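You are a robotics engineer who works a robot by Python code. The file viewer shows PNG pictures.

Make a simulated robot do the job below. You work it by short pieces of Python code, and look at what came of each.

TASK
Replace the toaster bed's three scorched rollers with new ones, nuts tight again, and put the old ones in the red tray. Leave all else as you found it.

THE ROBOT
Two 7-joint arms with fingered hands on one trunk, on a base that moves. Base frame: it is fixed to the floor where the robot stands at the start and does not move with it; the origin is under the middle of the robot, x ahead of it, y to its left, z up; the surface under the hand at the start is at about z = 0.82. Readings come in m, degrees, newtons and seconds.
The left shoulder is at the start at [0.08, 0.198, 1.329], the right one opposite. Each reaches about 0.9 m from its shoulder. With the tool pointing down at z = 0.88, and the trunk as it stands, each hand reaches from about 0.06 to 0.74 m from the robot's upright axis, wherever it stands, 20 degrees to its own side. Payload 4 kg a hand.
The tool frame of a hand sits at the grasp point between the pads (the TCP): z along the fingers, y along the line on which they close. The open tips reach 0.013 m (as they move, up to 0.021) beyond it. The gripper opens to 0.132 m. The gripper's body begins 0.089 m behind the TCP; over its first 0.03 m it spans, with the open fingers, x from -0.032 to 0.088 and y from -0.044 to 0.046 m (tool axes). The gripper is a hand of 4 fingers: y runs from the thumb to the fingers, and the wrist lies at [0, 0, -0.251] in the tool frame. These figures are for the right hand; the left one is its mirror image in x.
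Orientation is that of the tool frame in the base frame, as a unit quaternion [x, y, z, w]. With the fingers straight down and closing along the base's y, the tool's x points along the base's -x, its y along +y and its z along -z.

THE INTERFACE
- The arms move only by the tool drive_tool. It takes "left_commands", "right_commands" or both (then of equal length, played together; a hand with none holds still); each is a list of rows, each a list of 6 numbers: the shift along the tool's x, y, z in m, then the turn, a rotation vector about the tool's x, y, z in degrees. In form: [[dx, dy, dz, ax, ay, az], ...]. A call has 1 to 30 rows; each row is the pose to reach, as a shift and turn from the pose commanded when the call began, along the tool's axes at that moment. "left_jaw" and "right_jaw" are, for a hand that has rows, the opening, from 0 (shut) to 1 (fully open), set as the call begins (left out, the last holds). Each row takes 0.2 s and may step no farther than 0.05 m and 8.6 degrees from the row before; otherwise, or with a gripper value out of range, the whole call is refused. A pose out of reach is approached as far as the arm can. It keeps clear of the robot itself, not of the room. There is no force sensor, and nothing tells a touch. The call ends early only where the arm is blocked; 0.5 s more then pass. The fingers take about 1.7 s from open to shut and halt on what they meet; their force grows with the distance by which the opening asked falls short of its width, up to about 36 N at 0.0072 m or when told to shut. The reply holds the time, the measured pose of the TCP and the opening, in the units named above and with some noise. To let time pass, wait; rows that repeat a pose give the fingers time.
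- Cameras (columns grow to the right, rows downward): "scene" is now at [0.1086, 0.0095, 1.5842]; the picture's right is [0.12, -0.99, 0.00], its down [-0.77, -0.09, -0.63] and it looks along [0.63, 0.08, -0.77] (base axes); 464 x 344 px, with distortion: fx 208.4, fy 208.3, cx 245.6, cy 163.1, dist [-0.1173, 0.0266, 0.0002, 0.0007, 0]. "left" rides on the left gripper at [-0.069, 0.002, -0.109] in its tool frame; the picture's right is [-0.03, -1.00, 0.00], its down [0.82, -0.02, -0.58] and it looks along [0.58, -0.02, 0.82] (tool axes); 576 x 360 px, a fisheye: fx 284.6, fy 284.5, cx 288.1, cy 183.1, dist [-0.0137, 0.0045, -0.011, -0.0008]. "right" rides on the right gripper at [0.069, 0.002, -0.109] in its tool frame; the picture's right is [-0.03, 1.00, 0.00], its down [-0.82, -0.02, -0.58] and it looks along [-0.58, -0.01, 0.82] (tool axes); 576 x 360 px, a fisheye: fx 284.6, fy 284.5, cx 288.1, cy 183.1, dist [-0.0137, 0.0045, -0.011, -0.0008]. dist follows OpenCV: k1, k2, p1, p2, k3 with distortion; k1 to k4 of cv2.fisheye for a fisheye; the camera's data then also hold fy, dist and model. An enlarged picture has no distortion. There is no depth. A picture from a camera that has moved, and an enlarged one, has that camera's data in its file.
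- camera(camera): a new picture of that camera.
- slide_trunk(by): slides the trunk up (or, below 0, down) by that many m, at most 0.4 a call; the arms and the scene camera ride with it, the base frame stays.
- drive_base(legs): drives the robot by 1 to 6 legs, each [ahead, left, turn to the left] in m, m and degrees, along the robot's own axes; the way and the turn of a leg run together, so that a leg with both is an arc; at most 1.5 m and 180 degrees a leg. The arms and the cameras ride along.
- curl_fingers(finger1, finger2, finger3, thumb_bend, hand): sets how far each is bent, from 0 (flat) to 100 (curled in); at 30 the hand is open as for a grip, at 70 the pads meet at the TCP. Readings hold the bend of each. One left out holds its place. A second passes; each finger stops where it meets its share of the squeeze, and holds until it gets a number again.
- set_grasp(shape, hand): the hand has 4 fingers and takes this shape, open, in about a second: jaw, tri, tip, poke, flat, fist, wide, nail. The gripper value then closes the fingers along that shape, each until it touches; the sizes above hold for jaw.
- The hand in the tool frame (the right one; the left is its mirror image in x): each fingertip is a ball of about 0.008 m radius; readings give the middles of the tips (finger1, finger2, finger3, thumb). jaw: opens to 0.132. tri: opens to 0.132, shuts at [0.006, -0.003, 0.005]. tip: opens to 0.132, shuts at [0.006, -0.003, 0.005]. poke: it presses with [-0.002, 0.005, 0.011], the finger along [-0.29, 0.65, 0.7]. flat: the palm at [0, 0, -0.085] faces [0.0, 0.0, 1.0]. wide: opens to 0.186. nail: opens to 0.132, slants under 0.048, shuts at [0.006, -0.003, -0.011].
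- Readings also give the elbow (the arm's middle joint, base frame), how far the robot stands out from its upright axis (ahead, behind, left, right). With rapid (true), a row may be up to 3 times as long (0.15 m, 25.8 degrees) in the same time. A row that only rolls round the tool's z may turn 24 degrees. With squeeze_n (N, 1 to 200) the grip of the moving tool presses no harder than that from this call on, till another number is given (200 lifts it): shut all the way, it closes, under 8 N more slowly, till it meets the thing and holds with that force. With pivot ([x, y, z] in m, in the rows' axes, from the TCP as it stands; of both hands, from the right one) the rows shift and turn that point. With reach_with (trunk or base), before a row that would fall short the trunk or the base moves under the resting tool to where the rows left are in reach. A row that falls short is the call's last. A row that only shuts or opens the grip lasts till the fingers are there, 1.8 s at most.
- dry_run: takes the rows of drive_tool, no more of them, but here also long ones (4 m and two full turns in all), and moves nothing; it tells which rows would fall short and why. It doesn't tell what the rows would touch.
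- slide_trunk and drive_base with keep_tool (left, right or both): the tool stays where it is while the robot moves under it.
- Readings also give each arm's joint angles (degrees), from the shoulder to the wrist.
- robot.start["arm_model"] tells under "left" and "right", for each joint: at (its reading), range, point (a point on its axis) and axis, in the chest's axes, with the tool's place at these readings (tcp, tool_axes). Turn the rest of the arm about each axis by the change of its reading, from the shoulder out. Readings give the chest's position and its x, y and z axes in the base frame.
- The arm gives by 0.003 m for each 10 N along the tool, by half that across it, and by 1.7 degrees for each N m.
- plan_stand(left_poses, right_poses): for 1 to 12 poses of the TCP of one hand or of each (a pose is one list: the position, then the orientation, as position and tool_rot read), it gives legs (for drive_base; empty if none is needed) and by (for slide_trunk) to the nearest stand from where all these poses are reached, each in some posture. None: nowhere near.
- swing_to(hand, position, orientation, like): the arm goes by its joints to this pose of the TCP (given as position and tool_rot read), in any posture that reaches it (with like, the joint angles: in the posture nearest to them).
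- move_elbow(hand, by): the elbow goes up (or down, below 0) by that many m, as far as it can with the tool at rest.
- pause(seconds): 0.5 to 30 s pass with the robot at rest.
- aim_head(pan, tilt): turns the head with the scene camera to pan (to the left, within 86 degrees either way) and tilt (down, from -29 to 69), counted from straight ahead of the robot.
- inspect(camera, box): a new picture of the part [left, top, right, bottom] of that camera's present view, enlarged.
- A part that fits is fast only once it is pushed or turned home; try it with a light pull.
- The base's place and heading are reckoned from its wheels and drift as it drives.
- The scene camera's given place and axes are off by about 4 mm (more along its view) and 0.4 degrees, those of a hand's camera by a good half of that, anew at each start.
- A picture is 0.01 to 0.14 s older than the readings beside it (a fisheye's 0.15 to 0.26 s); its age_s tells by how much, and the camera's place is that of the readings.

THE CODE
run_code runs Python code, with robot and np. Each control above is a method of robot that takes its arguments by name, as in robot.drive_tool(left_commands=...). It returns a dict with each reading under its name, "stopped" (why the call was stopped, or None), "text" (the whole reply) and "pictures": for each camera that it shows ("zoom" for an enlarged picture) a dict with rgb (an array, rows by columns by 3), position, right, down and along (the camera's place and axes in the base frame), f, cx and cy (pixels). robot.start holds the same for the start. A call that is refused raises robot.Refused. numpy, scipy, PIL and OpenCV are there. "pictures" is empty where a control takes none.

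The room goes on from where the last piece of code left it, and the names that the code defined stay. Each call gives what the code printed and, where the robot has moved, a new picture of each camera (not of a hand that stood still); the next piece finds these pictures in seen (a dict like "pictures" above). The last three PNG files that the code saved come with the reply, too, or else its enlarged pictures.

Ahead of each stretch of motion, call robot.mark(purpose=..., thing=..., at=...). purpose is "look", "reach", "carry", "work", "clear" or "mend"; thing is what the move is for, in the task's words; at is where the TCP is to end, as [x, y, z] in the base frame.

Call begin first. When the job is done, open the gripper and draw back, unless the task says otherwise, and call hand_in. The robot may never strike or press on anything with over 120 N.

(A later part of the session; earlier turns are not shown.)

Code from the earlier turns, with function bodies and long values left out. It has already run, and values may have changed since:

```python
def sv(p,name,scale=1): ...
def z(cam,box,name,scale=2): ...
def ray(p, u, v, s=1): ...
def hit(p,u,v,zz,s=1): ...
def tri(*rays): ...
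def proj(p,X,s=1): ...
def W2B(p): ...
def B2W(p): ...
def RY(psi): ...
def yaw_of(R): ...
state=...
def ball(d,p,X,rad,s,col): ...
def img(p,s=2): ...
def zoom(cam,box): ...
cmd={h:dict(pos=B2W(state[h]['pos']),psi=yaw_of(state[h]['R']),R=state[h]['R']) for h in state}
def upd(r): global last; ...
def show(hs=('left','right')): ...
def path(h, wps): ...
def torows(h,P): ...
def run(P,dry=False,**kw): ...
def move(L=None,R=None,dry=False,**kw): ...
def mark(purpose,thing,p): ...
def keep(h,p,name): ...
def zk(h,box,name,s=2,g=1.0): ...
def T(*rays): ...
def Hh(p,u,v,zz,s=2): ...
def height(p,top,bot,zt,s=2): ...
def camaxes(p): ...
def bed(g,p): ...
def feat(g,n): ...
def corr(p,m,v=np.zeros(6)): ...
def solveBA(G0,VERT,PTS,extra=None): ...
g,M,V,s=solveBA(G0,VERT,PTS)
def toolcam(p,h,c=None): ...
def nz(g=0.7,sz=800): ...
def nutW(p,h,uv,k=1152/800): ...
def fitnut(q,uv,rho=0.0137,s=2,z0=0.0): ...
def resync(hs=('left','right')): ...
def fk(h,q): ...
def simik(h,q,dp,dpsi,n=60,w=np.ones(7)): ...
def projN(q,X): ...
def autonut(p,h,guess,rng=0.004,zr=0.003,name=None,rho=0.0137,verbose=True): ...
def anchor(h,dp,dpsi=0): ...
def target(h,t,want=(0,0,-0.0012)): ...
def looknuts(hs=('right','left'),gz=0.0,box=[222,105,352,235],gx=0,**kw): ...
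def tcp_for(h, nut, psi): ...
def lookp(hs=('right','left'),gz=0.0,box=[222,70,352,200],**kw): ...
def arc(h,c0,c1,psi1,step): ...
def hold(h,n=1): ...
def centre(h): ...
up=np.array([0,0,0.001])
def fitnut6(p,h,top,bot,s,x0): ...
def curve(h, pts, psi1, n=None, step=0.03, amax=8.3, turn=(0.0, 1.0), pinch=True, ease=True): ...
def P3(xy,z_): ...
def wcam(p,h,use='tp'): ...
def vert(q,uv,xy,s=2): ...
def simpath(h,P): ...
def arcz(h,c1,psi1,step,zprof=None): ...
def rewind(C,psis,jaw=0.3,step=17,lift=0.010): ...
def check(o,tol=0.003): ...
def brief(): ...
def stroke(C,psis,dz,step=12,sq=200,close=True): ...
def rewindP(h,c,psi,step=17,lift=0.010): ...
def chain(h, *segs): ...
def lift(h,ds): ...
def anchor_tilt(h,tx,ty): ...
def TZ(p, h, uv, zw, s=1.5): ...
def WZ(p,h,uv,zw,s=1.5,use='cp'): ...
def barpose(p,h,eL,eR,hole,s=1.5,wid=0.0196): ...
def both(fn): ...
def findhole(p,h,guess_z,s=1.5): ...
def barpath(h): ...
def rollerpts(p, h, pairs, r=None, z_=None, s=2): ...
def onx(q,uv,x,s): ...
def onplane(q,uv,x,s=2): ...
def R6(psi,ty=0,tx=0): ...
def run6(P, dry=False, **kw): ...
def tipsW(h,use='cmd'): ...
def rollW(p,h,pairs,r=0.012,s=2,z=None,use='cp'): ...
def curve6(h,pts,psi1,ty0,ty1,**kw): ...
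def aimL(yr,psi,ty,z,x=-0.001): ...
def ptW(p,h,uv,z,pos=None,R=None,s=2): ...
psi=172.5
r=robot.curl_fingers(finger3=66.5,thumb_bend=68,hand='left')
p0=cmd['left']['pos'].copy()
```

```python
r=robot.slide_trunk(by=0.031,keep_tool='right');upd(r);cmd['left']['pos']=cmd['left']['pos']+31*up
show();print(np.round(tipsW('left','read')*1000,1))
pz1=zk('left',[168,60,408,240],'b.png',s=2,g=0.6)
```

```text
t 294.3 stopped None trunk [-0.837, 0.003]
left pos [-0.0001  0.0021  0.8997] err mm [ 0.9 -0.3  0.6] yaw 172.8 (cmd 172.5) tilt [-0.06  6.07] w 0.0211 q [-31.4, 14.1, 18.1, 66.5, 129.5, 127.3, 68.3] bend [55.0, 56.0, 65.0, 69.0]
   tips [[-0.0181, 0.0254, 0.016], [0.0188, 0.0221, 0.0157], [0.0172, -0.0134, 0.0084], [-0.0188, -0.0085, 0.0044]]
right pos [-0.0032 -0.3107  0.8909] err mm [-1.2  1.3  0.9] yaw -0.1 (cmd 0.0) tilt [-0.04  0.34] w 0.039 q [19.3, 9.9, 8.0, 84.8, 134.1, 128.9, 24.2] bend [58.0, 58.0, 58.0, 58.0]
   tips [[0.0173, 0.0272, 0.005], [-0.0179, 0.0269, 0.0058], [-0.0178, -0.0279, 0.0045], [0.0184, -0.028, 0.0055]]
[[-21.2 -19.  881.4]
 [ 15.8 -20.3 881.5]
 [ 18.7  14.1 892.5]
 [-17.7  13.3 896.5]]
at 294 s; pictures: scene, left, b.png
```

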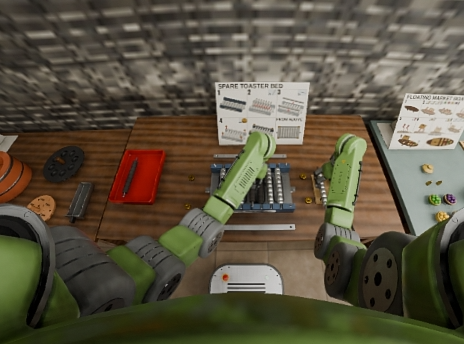

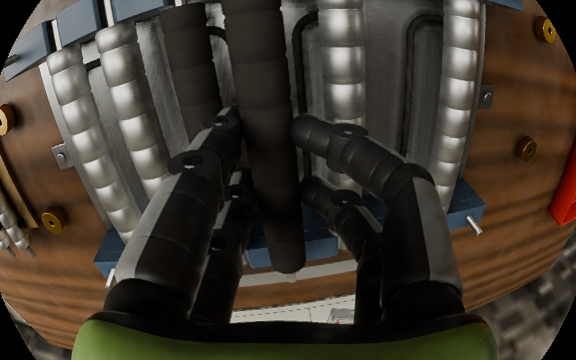

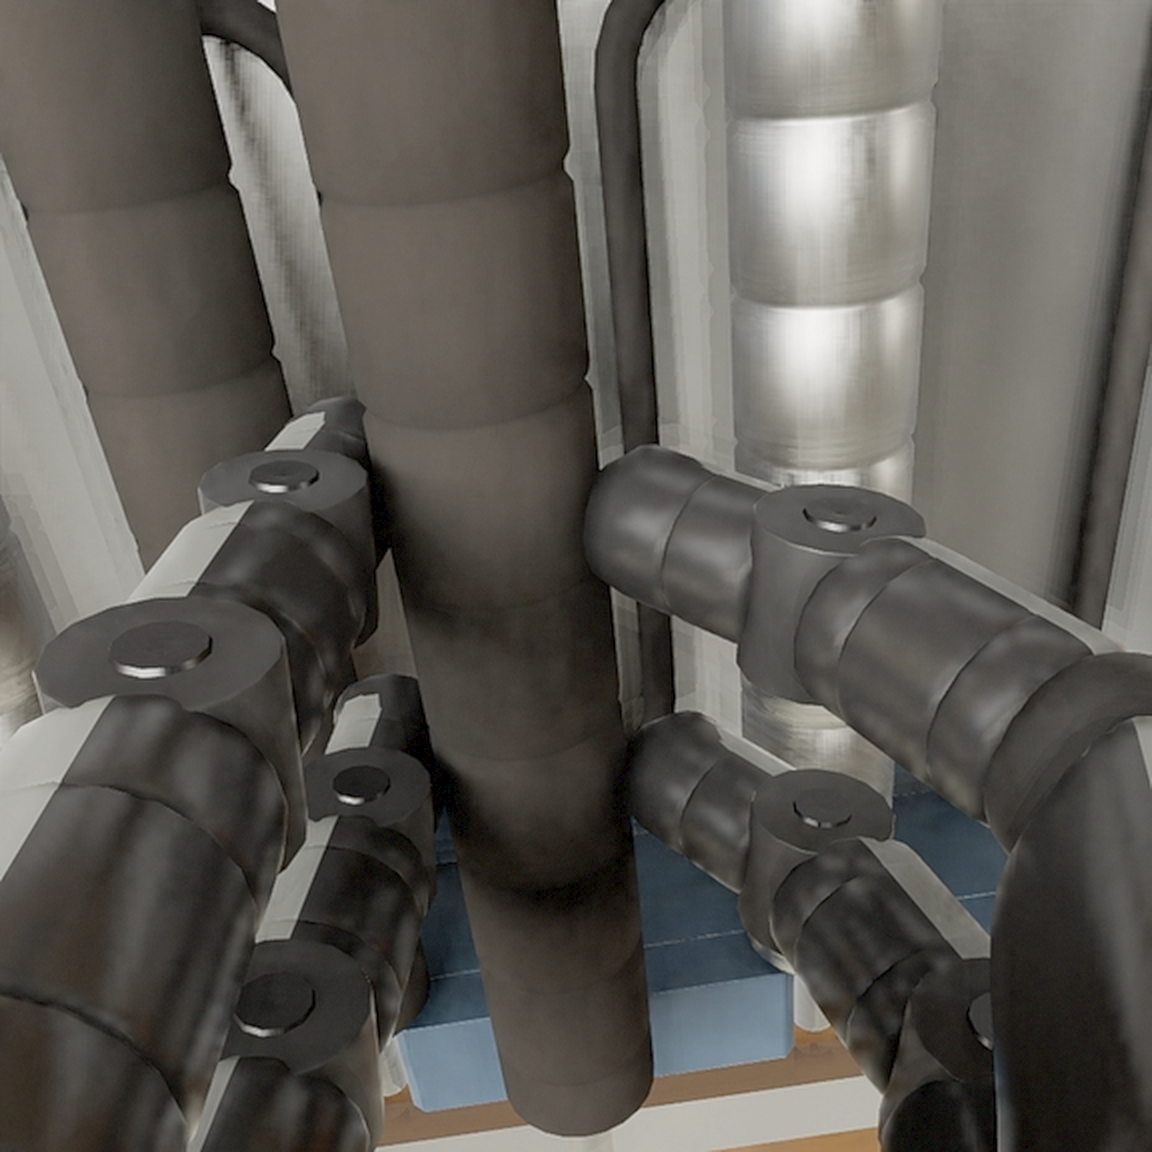

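```python
mark('carry','scorched roller',[0.06,0.517,0.8475])
c0=cmd['left']['pos']
P=curve6('left',[[c0[0],c0[1],0.925],[0.003,0.08,0.937],[0.055,0.47,0.93],[0.06,0.517,0.91],[0.06,0.517,0.866]],psi,6,-3,step=0.04)
P+=[(np.array([0.06,0.517,z_]),psi,-3) for z_ in (0.857,0.851,0.8475)]
print(len(P),np.round([p[0] for p in P],3).tolist())
run6({'left':P},dry=True)
run6({'left':P});show(['left']);print(np.round(tipsW('left','read')*1000,1))
pz1=zk('left',[88,0,488,360],'a.png',s=2,g=0.8)
```

```text
23 [[-0.001, 0.005, 0.91], [-0.0, 0.016, 0.923], [0.001, 0.036, 0.93], [0.003, 0.062, 0.933], [0.006, 0.091, 0.934], [0.01, 0.124, 0.935], [0.014, 0.159, 0.935], [0.019, 0.195, 0.935], [0.023, 0.233, 0.934], [0.029, 0.271, 0.934], [0.034, 0.31, 0.933], [0.039, 0.347, 0.932], [0.043, 0.384, 0.931], [0.048, 0.419, 0.929], [0.052, 0.451, 0.927], [0.056, 0.48, 0.923], [0.059, 0.503, 0.913], [0.06, 0.514, 0.894], [0.06, 0.517, 0.878], [0.06, 0.517, 0.866], [0.06, 0.517, 0.857], [0.06, 0.517, 0.851], [0.06, 0.517, 0.848]]
every row is in reach
left fingertips at the last pose, as now bent (base frame): [[0.898, 0.662, 0.832], [0.933, 0.652, 0.832], [0.946, 0.687, 0.837], [0.91, 0.695, 0.842]]
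t 299.1 stopped None trunk [-0.837, 0.003]
left pos [0.0624 0.5197 0.848 ] err mm [2.4 2.7 0.5] yaw 172.7 (cmd 172.5) tilt [ 0.14 -2.98] w 0.0209 q [34.2, 50.4, -3.9, 25.0, 157.4, 86.6, 22.8] bend [55.0, 56.0, 65.0, 69.0]
   tips [[-0.0181, 0.0254, 0.016], [0.0188, 0.0221, 0.0157], [0.0172, -0.0134, 0.0084], [-0.0188, -0.0085, 0.0044]]
[[ 41.3 496.  833.2]
 [ 78.3 494.6 833.6]
 [ 81.2 530.3 839.1]
 [ 44.9 530.3 843. ]]
at 299 s; pictures: scene, left, a.png
```

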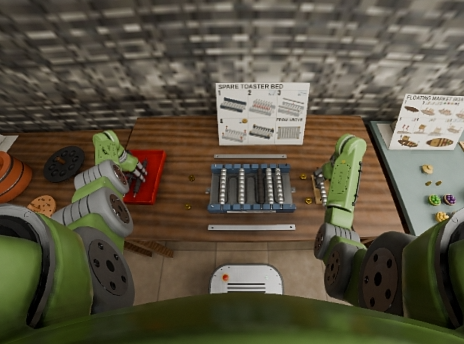

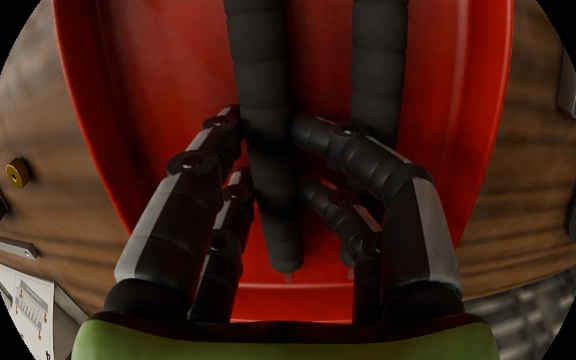

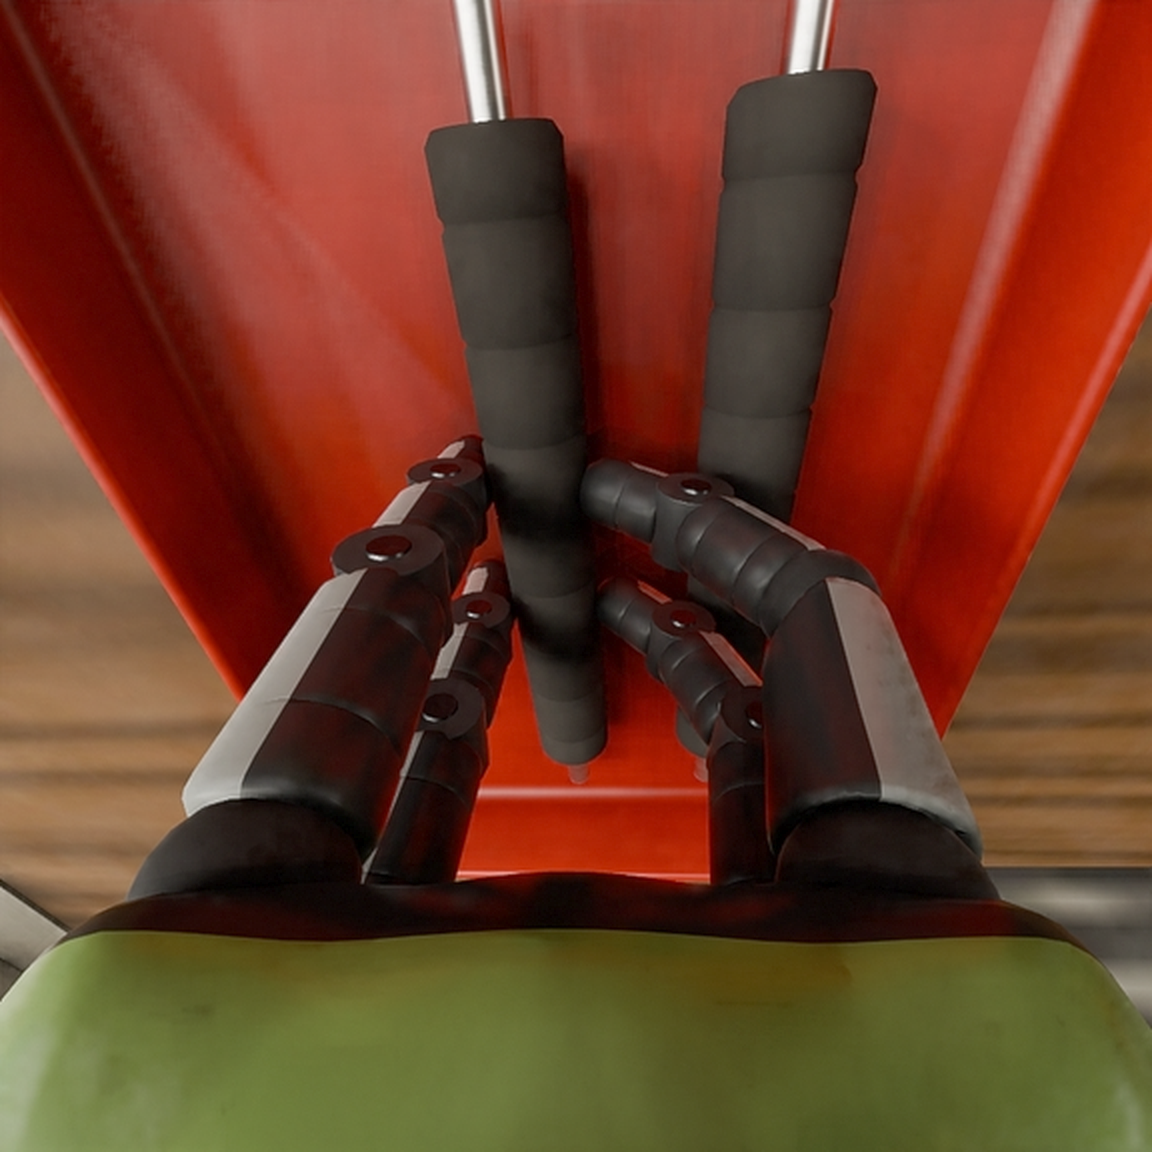

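```python
mark('clear','scorched roller',[0.058,0.515,0.90])
r=robot.curl_fingers(finger3=57,thumb_bend=59,hand='left');upd(r)
run6({'left':[(np.array([0.06,0.516,z_]),psi,-3) for z_ in (0.856,0.872,0.890,0.902)]})
r=robot.set_grasp(shape='jaw',hand='left');upd(r);show(['left'])
st2=zk('scene',[100,130,220,220],'b.png',s=2)
pz1=zk('left',[88,0,488,360],'a.png',s=2,g=0.8)
```

```text
t 303.2 stopped None trunk [-0.837, 0.003]
left pos [0.0609 0.514  0.9008] err mm [ 0.9 -2.  -1.2] yaw 172.8 (cmd 172.5) tilt [ 0.02 -2.86] w 0.1243 q [33.8, 36.0, 11.3, 40.4, 147.9, 108.2, 14.6] bend [32.0, 32.0, 31.0, 32.0]
   tips [[-0.0173, 0.0711, 0.0069], [0.0178, 0.0703, 0.007], [0.0184, -0.0726, 0.0053], [-0.018, -0.0718, 0.0059]]
at 303 s; pictures: scene, left, b.png, a.png
```

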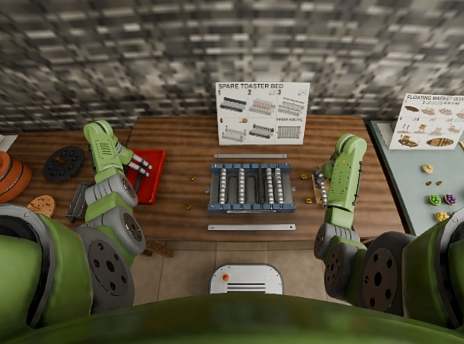

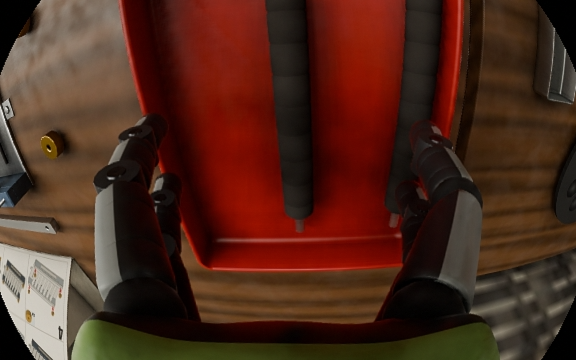

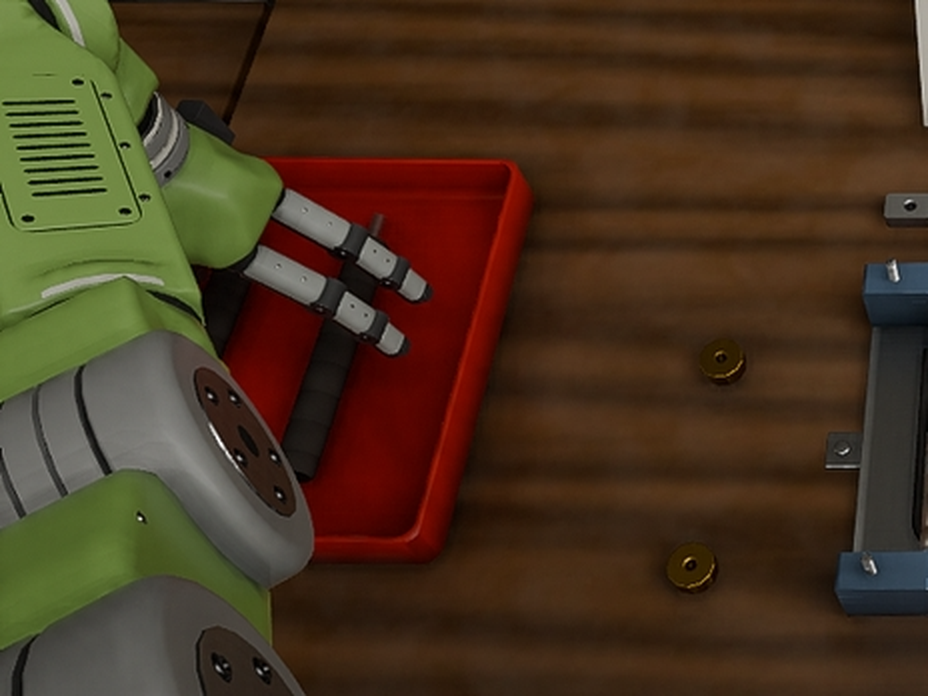

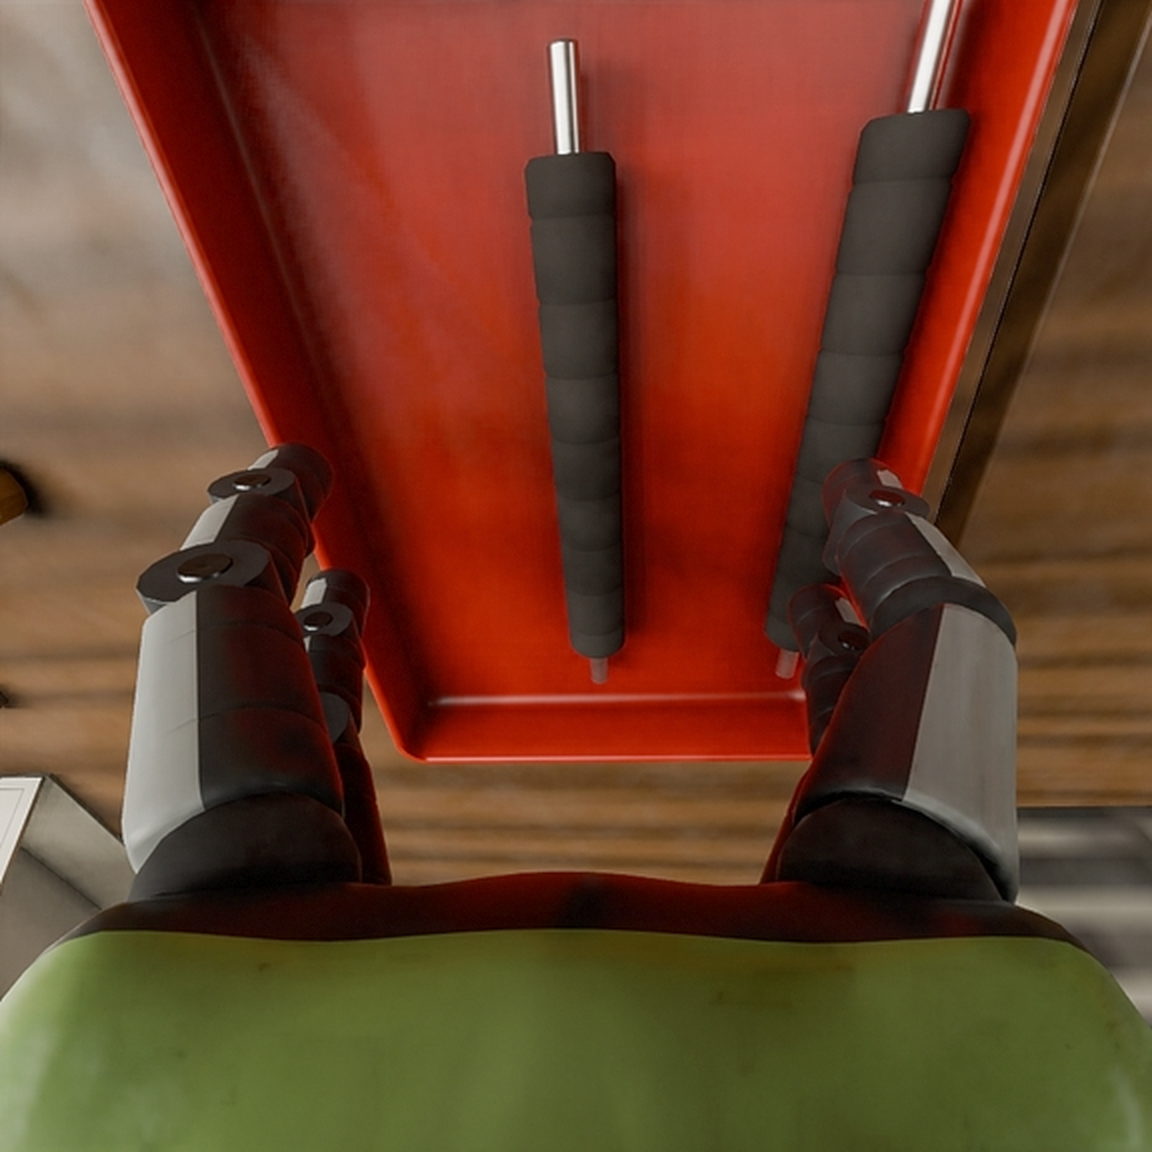

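```python
mark('reach','scorched roller',[0.0,-0.038,0.866])
P=curve6('left',[[0.055,0.47,0.93],[0.0,0.04,0.935],[-0.001,-0.030,0.92],[-0.001,-0.034,0.890]],180,-3,-15,step=0.046)
print(len(P),np.round([p[0] for p in P],3).tolist())
run6({'left':P},left_jaw=0.21);show(['left']);print(np.round(tipsW('left')*1000,1))
pz=zk('left',[168,60,408,240],'a.png',s=2,g=0.6)
```

```text
17 [[0.059, 0.503, 0.908], [0.056, 0.483, 0.914], [0.053, 0.456, 0.92], [0.049, 0.423, 0.924], [0.044, 0.385, 0.928], [0.039, 0.344, 0.93], [0.033, 0.301, 0.932], [0.028, 0.256, 0.932], [0.022, 0.211, 0.933], [0.016, 0.166, 0.933], [0.011, 0.122, 0.933], [0.006, 0.081, 0.932], [0.002, 0.044, 0.931], [-0.0, 0.01, 0.928], [-0.001, -0.016, 0.919], [-0.001, -0.03, 0.904], [-0.001, -0.034, 0.89]]
t 307.9 stopped None trunk [-0.837, 0.003]
left pos [ 0.0026 -0.0329  0.8917] err mm [3.6 1.1 1.7] yaw -180.0 (cmd 180.0) tilt [  0.29 -14.83] w 0.0271 q [-25.2, 9.6, 16.3, 72.6, 157.0, 111.7, 80.3] bend [62.0, 62.0, 62.0, 62.0]
   tips [[-0.0179, 0.0224, 0.0049], [0.0177, 0.0215, 0.0053], [0.0181, -0.0211, 0.0049], [-0.018, -0.0227, 0.0049]]
[[-18.9 -56.9 891.1]
 [ 16.7 -56.1 890.4]
 [ 17.1 -14.9 879.8]
 [-19.  -13.3 879.4]]
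at 308 s; pictures: scene, left, a.png
```

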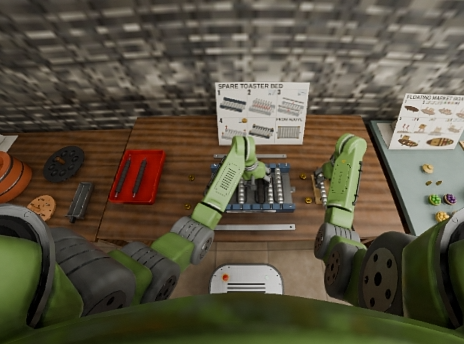

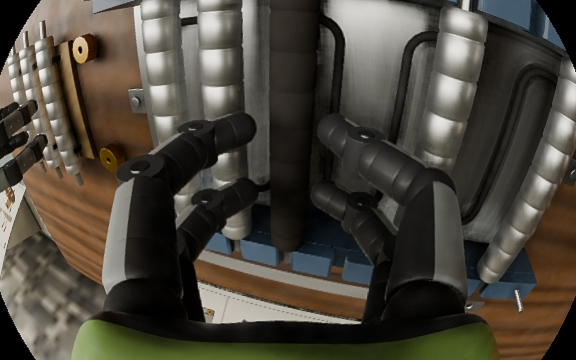

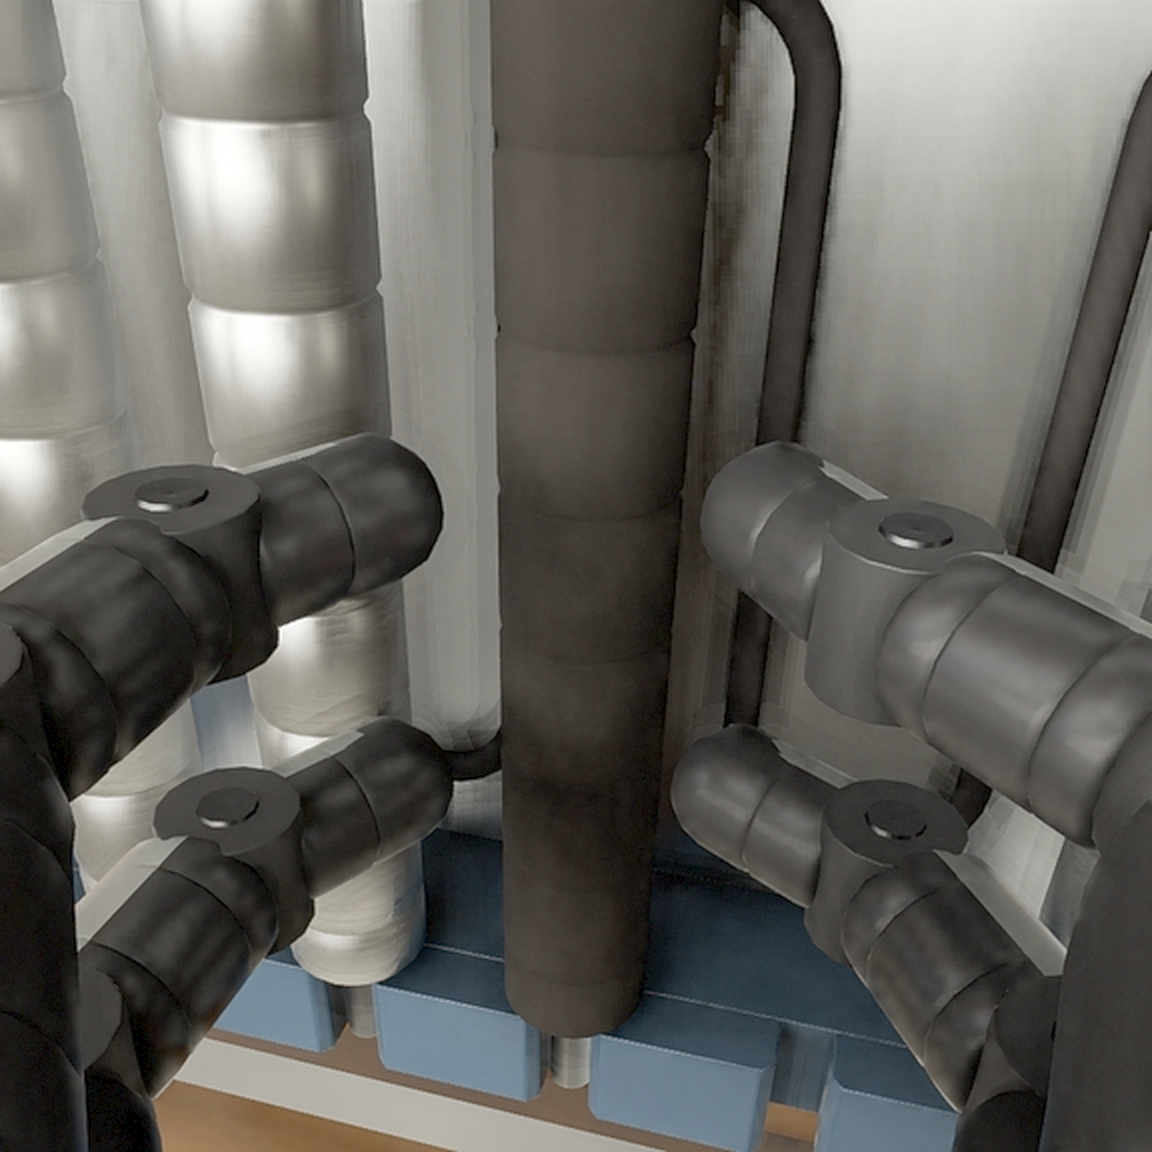

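```python
o=rollW(pz,'left',[((492,50),(720,55)),((496,250),(701,255)),((500,600),(673,605)),((504,900),(649,905))],r=0.0116);print(o)
yr=o[:,1].mean()/1000
g=np.array([-0.0025,yr+0.0018,0.8648]);print(g)
run6({'left':[(g+np.array([0,dy,dz]),180,-15) for dy,dz in ((0.003,0.017),(0.002,0.010),(0.001,0.004),(0,0.001),(0,0))]})
show(['left']);print(np.round(tipsW('left','read')*1000,1))
pz=zk('left',[168,60,408,240],'a.png',s=2,g=0.6)
run6({'left':[(g,180,-15)]},left_jaw=0,squeeze_n=32)
show(['left']);print(np.round(tipsW('left','read')*1000,1))
pz1=zk('left',[168,60,408,240],'b.png',s=2,g=0.6)
```

```text
[[-59.5 -38.8 860.8  11.6]
 [-39.7 -39.5 858.4  11.6]
 [  4.4 -39.3 859.2  11.6]
 [ 58.2 -39.1 859.7  11.6]]
[-0.0025 -0.0374  0.8648]
t 309.1 stopped None trunk [-0.837, 0.003]
left pos [-0.0003 -0.0363  0.8662] err mm [2.2 1.1 1.4] yaw -180.0 (cmd 180.0) tilt [  0.17 -14.85] w 0.0271 q [-25.7, 10.9, 13.4, 69.9, 159.9, 105.7, 82.7] bend [62.0, 62.0, 62.0, 62.0]
   tips [[-0.0179, 0.0224, 0.0049], [0.0177, 0.0215, 0.0053], [0.0181, -0.0211, 0.0049], [-0.018, -0.0227, 0.0049]]
[[-18.2 -59.2 867.2]
 [ 17.4 -58.4 866.7]
 [ 17.8 -17.1 856.1]
 [-18.3 -15.6 855.5]]
t 310.3 stopped None trunk [-0.837, 0.003]
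left pos [-0.0015 -0.0362  0.8635] err mm [ 1.   1.1 -1.3] yaw 179.9 (cmd 180.0) tilt [  0.16 -14.84] w 0.0194 q [-25.7, 10.9, 13.4, 69.9, 159.9, 105.6, 82.7] bend [65.0, 65.0, 67.0, 65.0]
   tips [[-0.0182, 0.0165, 0.0057], [0.0182, 0.0161, 0.0051], [0.0183, -0.0156, 0.0033], [-0.019, -0.016, 0.0042]]
[[-19.8 -53.6 862.2]
 [ 16.6 -53.1 862.8]
 [ 16.8 -22.  856.3]
 [-20.5 -21.8 855.2]]
at 310 s; pictures: scene, left, a.png, b.png
```

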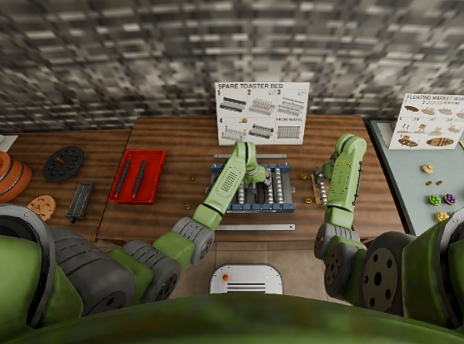

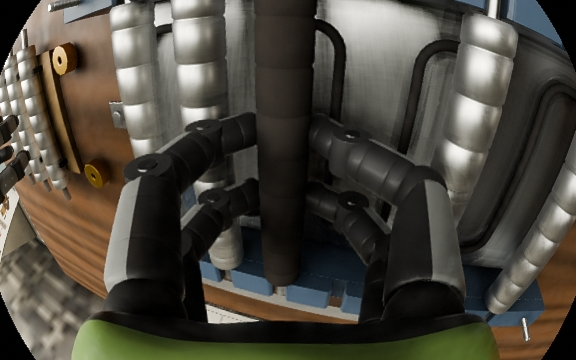

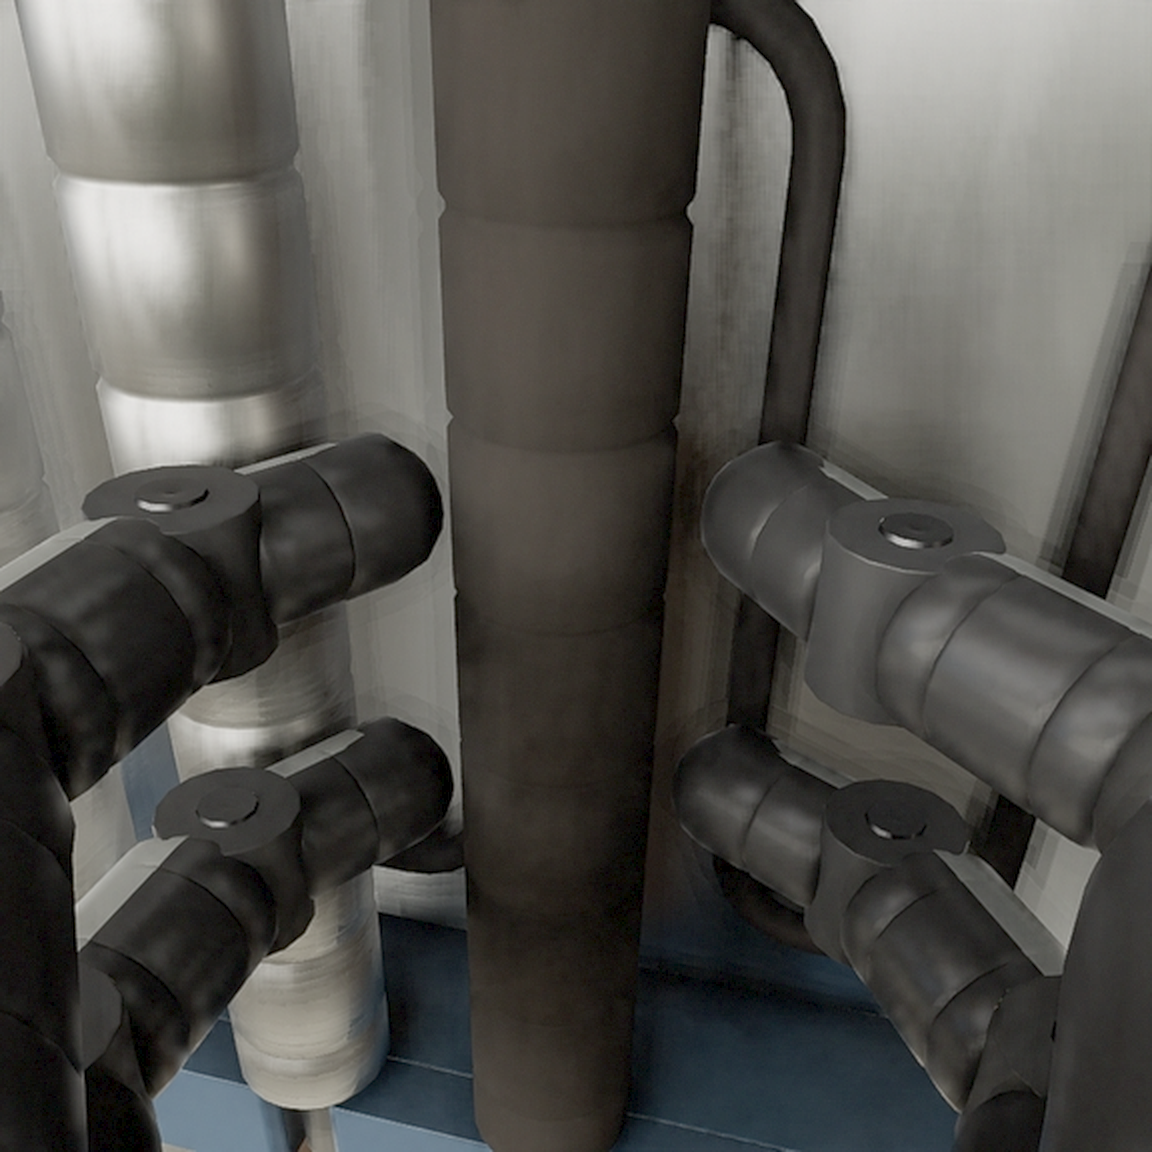

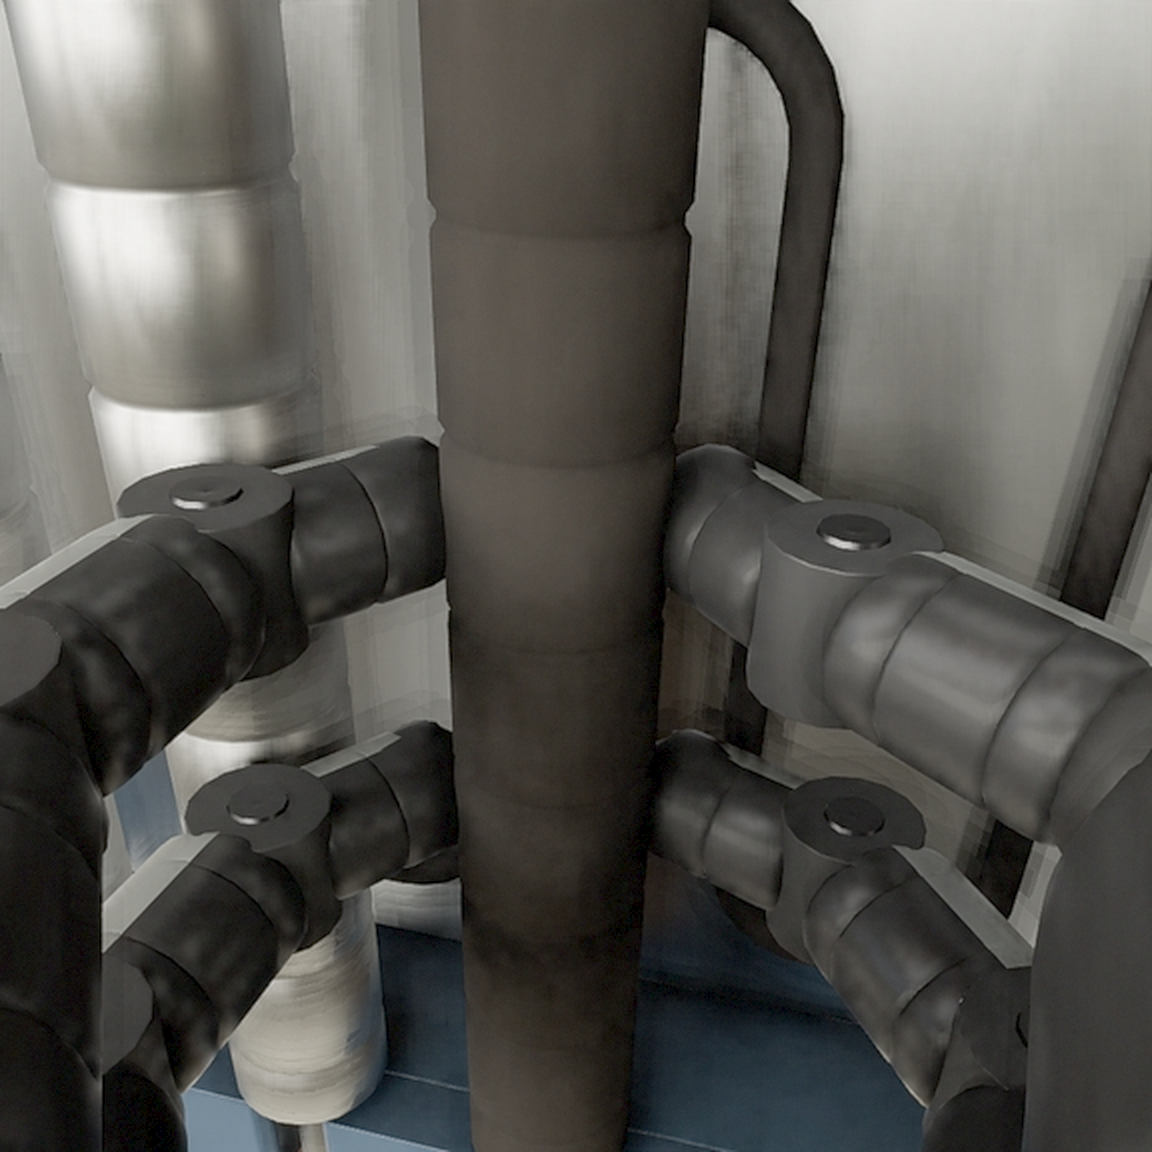

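```python
q=corr(st2,M['S']);print('roller 2',Hh(q,378,218,0.835),Hh(q,299,476,0.835),'rim',Hh(q,508,170,0.85),Hh(q,415,535,0.85))
mark('carry','scorched roller',[0.06,0.476,0.8385])
c0=cmd['left']['pos'].copy()
P=[(c0+np.array([0.0008,0,d/1000]),180,-15) for d in (2.5,6,11,17,25,35,46)]
run6({'left':P});show(['left'])
if state['left']['w']<0.012: raise RuntimeError('lost')
c0=cmd['left']['pos'].copy()
P=curve6('left',[[c0[0],c0[1]+0.005,0.928],[0.003,0.06,0.932],[0.055,0.43,0.925],[0.06,0.476,0.905],[0.06,0.476,0.862]],179,-15,0,step=0.044)
print(len(P),np.round([p[0] for p in P],3).tolist())
run6({'left':P});show(['left']);print(np.round(tipsW('left','read')*1000,1))
pz1=zk('left',[88,0,488,360],'a.png',s=2,g=0.8)
```

```text
roller 2 [0.161  0.5132 0.835 ] [-0.0241  0.514   0.835 ] rim [0.189  0.4271 0.85  ] [-0.0677  0.4278  0.85  ]
t 312.1 stopped None trunk [-0.837, 0.003]
left pos [-0.0001 -0.039   0.912 ] err mm [ 1.6 -1.6  1.2] yaw -180.0 (cmd 180.0) tilt [  0.29 -14.83] w 0.0194 q [-25.9, 8.8, 18.7, 74.5, 154.5, 116.3, 79.2] bend [65.0, 65.0, 66.0, 65.0]
   tips [[-0.0182, 0.0165, 0.0057], [0.0182, 0.0161, 0.0051], [0.0183, -0.0156, 0.0033], [-0.0187, -0.0144, 0.0036]]
18 [[-0.001, -0.029, 0.921], [-0.001, -0.011, 0.927], [0.001, 0.013, 0.93], [0.003, 0.043, 0.931], [0.007, 0.077, 0.931], [0.011, 0.114, 0.93], [0.016, 0.153, 0.93], [0.022, 0.194, 0.929], [0.028, 0.236, 0.929], [0.034, 0.277, 0.928], [0.039, 0.318, 0.927], [0.045, 0.358, 0.925], [0.05, 0.394, 0.923], [0.054, 0.428, 0.92], [0.058, 0.457, 0.913], [0.06, 0.471, 0.894], [0.06, 0.475, 0.875], [0.06, 0.476, 0.862]]
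t 317.0 stopped None trunk [-0.837, 0.003]
left pos [0.0602 0.4757 0.8615] err mm [ 0.2 -0.3 -0.5] yaw 179.3 (cmd 179.0) tilt [ 0.14 -0.22] w 0.0194 q [29.4, 30.4, 9.5, 45.4, 148.2, 102.7, 28.1] bend [65.0, 65.0, 66.0, 65.0]
   tips [[-0.0177, 0.0171, 0.0038], [0.0182, 0.0177, 0.004], [0.0183, -0.0156, 0.0033], [-0.0187, -0.0144, 0.0036]]
[[ 42.3 458.8 857.7]
 [ 78.2 457.8 857.6]
 [ 78.7 491.1 858.2]
 [ 41.7 490.3 857.8]]
at 317 s; pictures: scene, left, a.png
```

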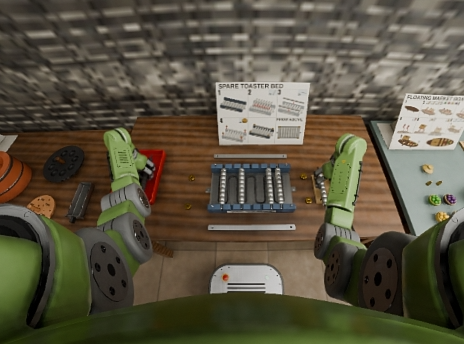

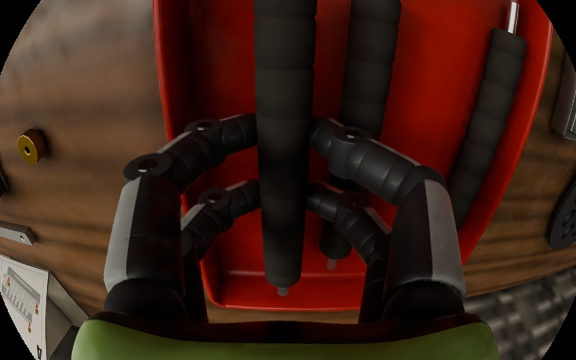

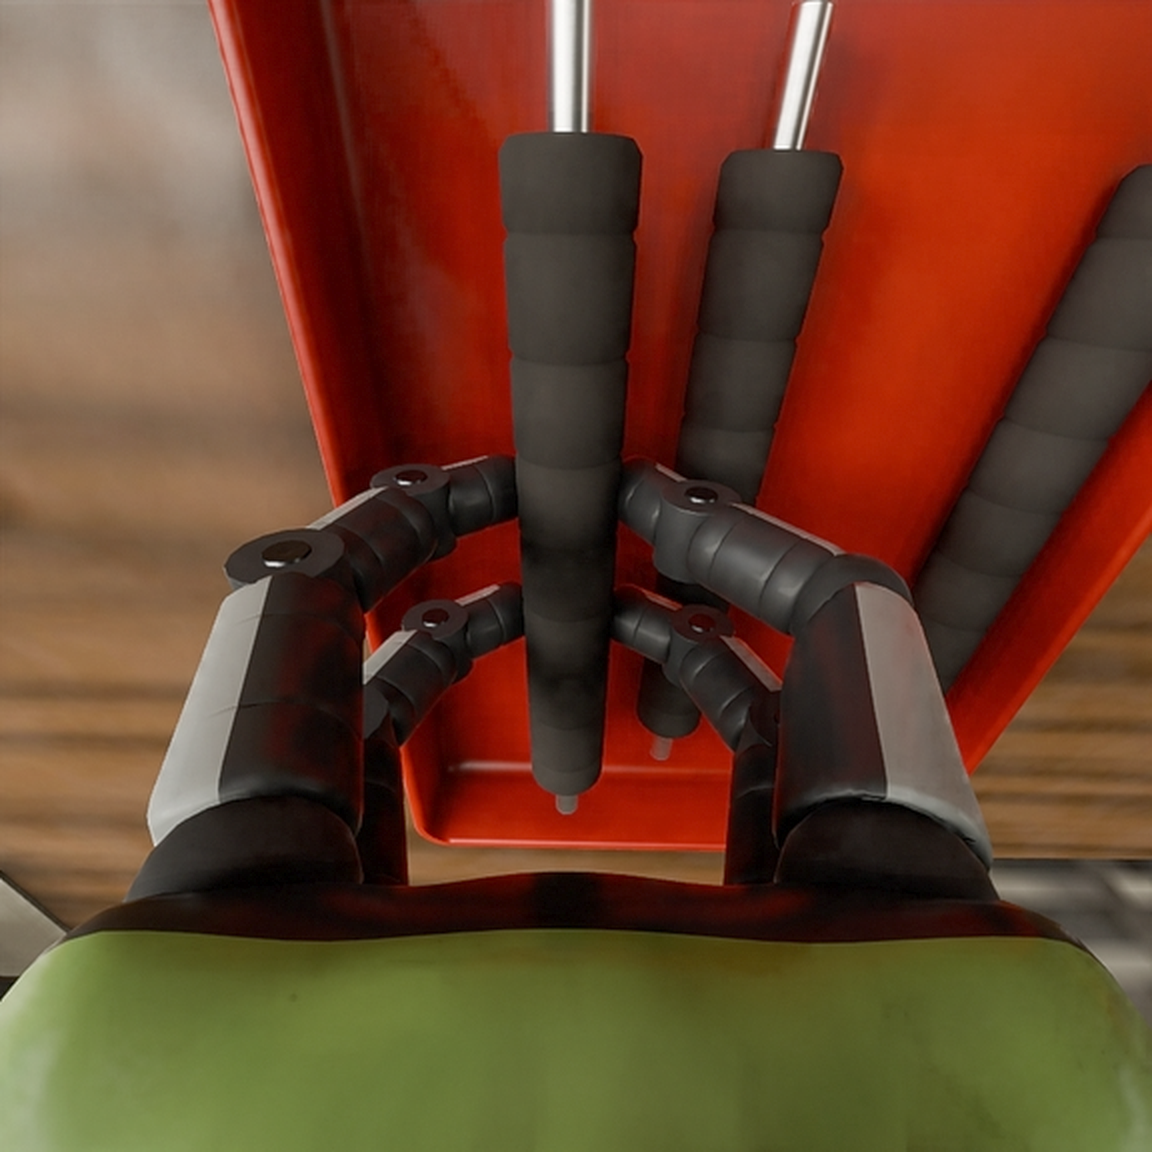

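```python
run6({'left':[(np.array([0.06,0.476,z_]),179,0) for z_ in (0.852,0.845,0.841,0.838)]});show(['left'])
mark('clear','scorched roller',[0.06,0.476,0.88])
run6({'left':[(np.array([0.06,0.476,z_]),179,0) for z_ in (0.838,)]},left_jaw=0.205);show(['left'])
pz1=zk('left',[88,0,488,360],'a.png',s=2,g=0.8)
```

```text
t 318.1 stopped None trunk [-0.837, 0.003]
left pos [0.0618 0.4776 0.8455] err mm [1.8 1.6 7.5] yaw 179.2 (cmd 179.0) tilt [0.75 0.54] w 0.0196 q [29.2, 33.6, 5.7, 41.7, 150.9, 96.0, 31.3] bend [65.0, 65.0, 66.0, 65.0]
   tips [[-0.0177, 0.0171, 0.0038], [0.0182, 0.0177, 0.004], [0.0183, -0.0156, 0.0033], [-0.0187, -0.0144, 0.0036]]
t 319.4 stopped None trunk [-0.837, 0.003]
left pos [0.063  0.4749 0.8433] err mm [ 3.  -1.1  5.3] yaw 179.2 (cmd 179.0) tilt [0.71 0.88] w 0.0259 q [29.1, 33.2, 5.8, 42.1, 150.8, 95.9, 31.5] bend [62.0, 62.0, 66.0, 63.0]
   tips [[-0.0187, 0.0207, 0.0046], [0.0183, 0.0213, 0.0051], [0.0181, -0.0159, 0.0035], [-0.0186, -0.0179, 0.0041]]
at 319 s; pictures: scene, left, a.png
```

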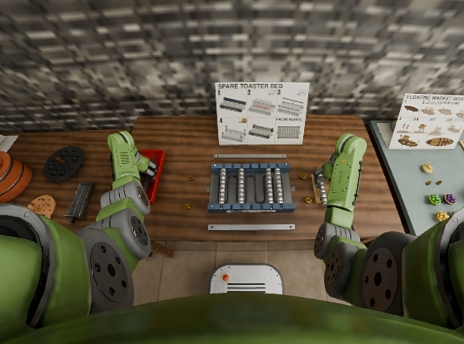

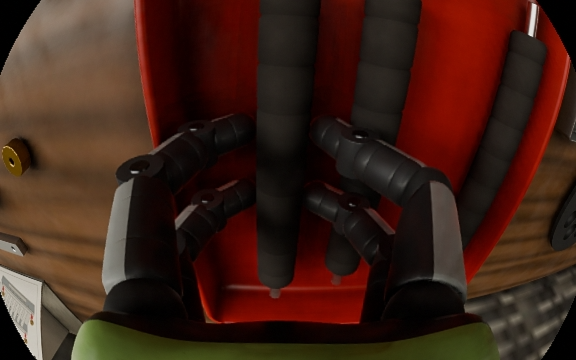

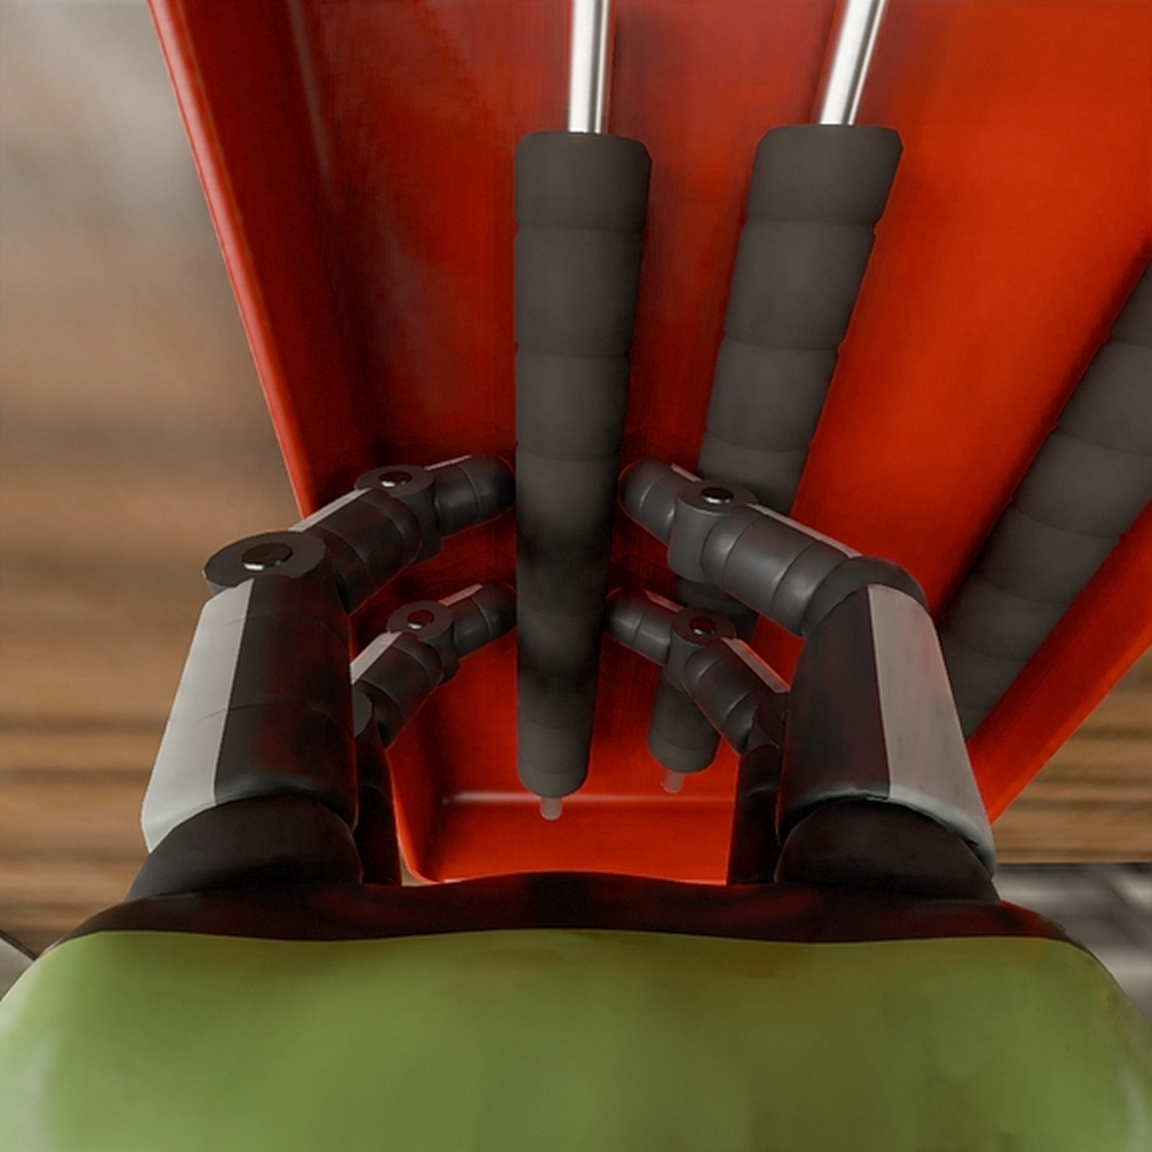

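```python
run6({'left':[(np.array([0.06,0.4775,z_]),179,0) for z_ in (0.841,0.842)]},left_jaw=0.245);show(['left'])
pz1=zk('left',[88,0,488,360],'a.png',s=2,g=0.8)
```

```text
t 320.3 stopped None trunk [-0.837, 0.003]
left pos [0.0607 0.4786 0.8411] err mm [ 0.7  1.1 -0.9] yaw 179.2 (cmd 179.0) tilt [ 0.24 -0.09] w 0.0331 q [29.5, 33.8, 5.6, 41.3, 151.0, 96.4, 30.7] bend [61.0, 61.0, 58.0, 60.0]
   tips [[-0.018, 0.024, 0.0049], [0.0182, 0.0242, 0.0052], [0.0174, -0.0275, 0.0059], [-0.0189, -0.0239, 0.0048]]
at 320 s; pictures: scene, left, a.png
```

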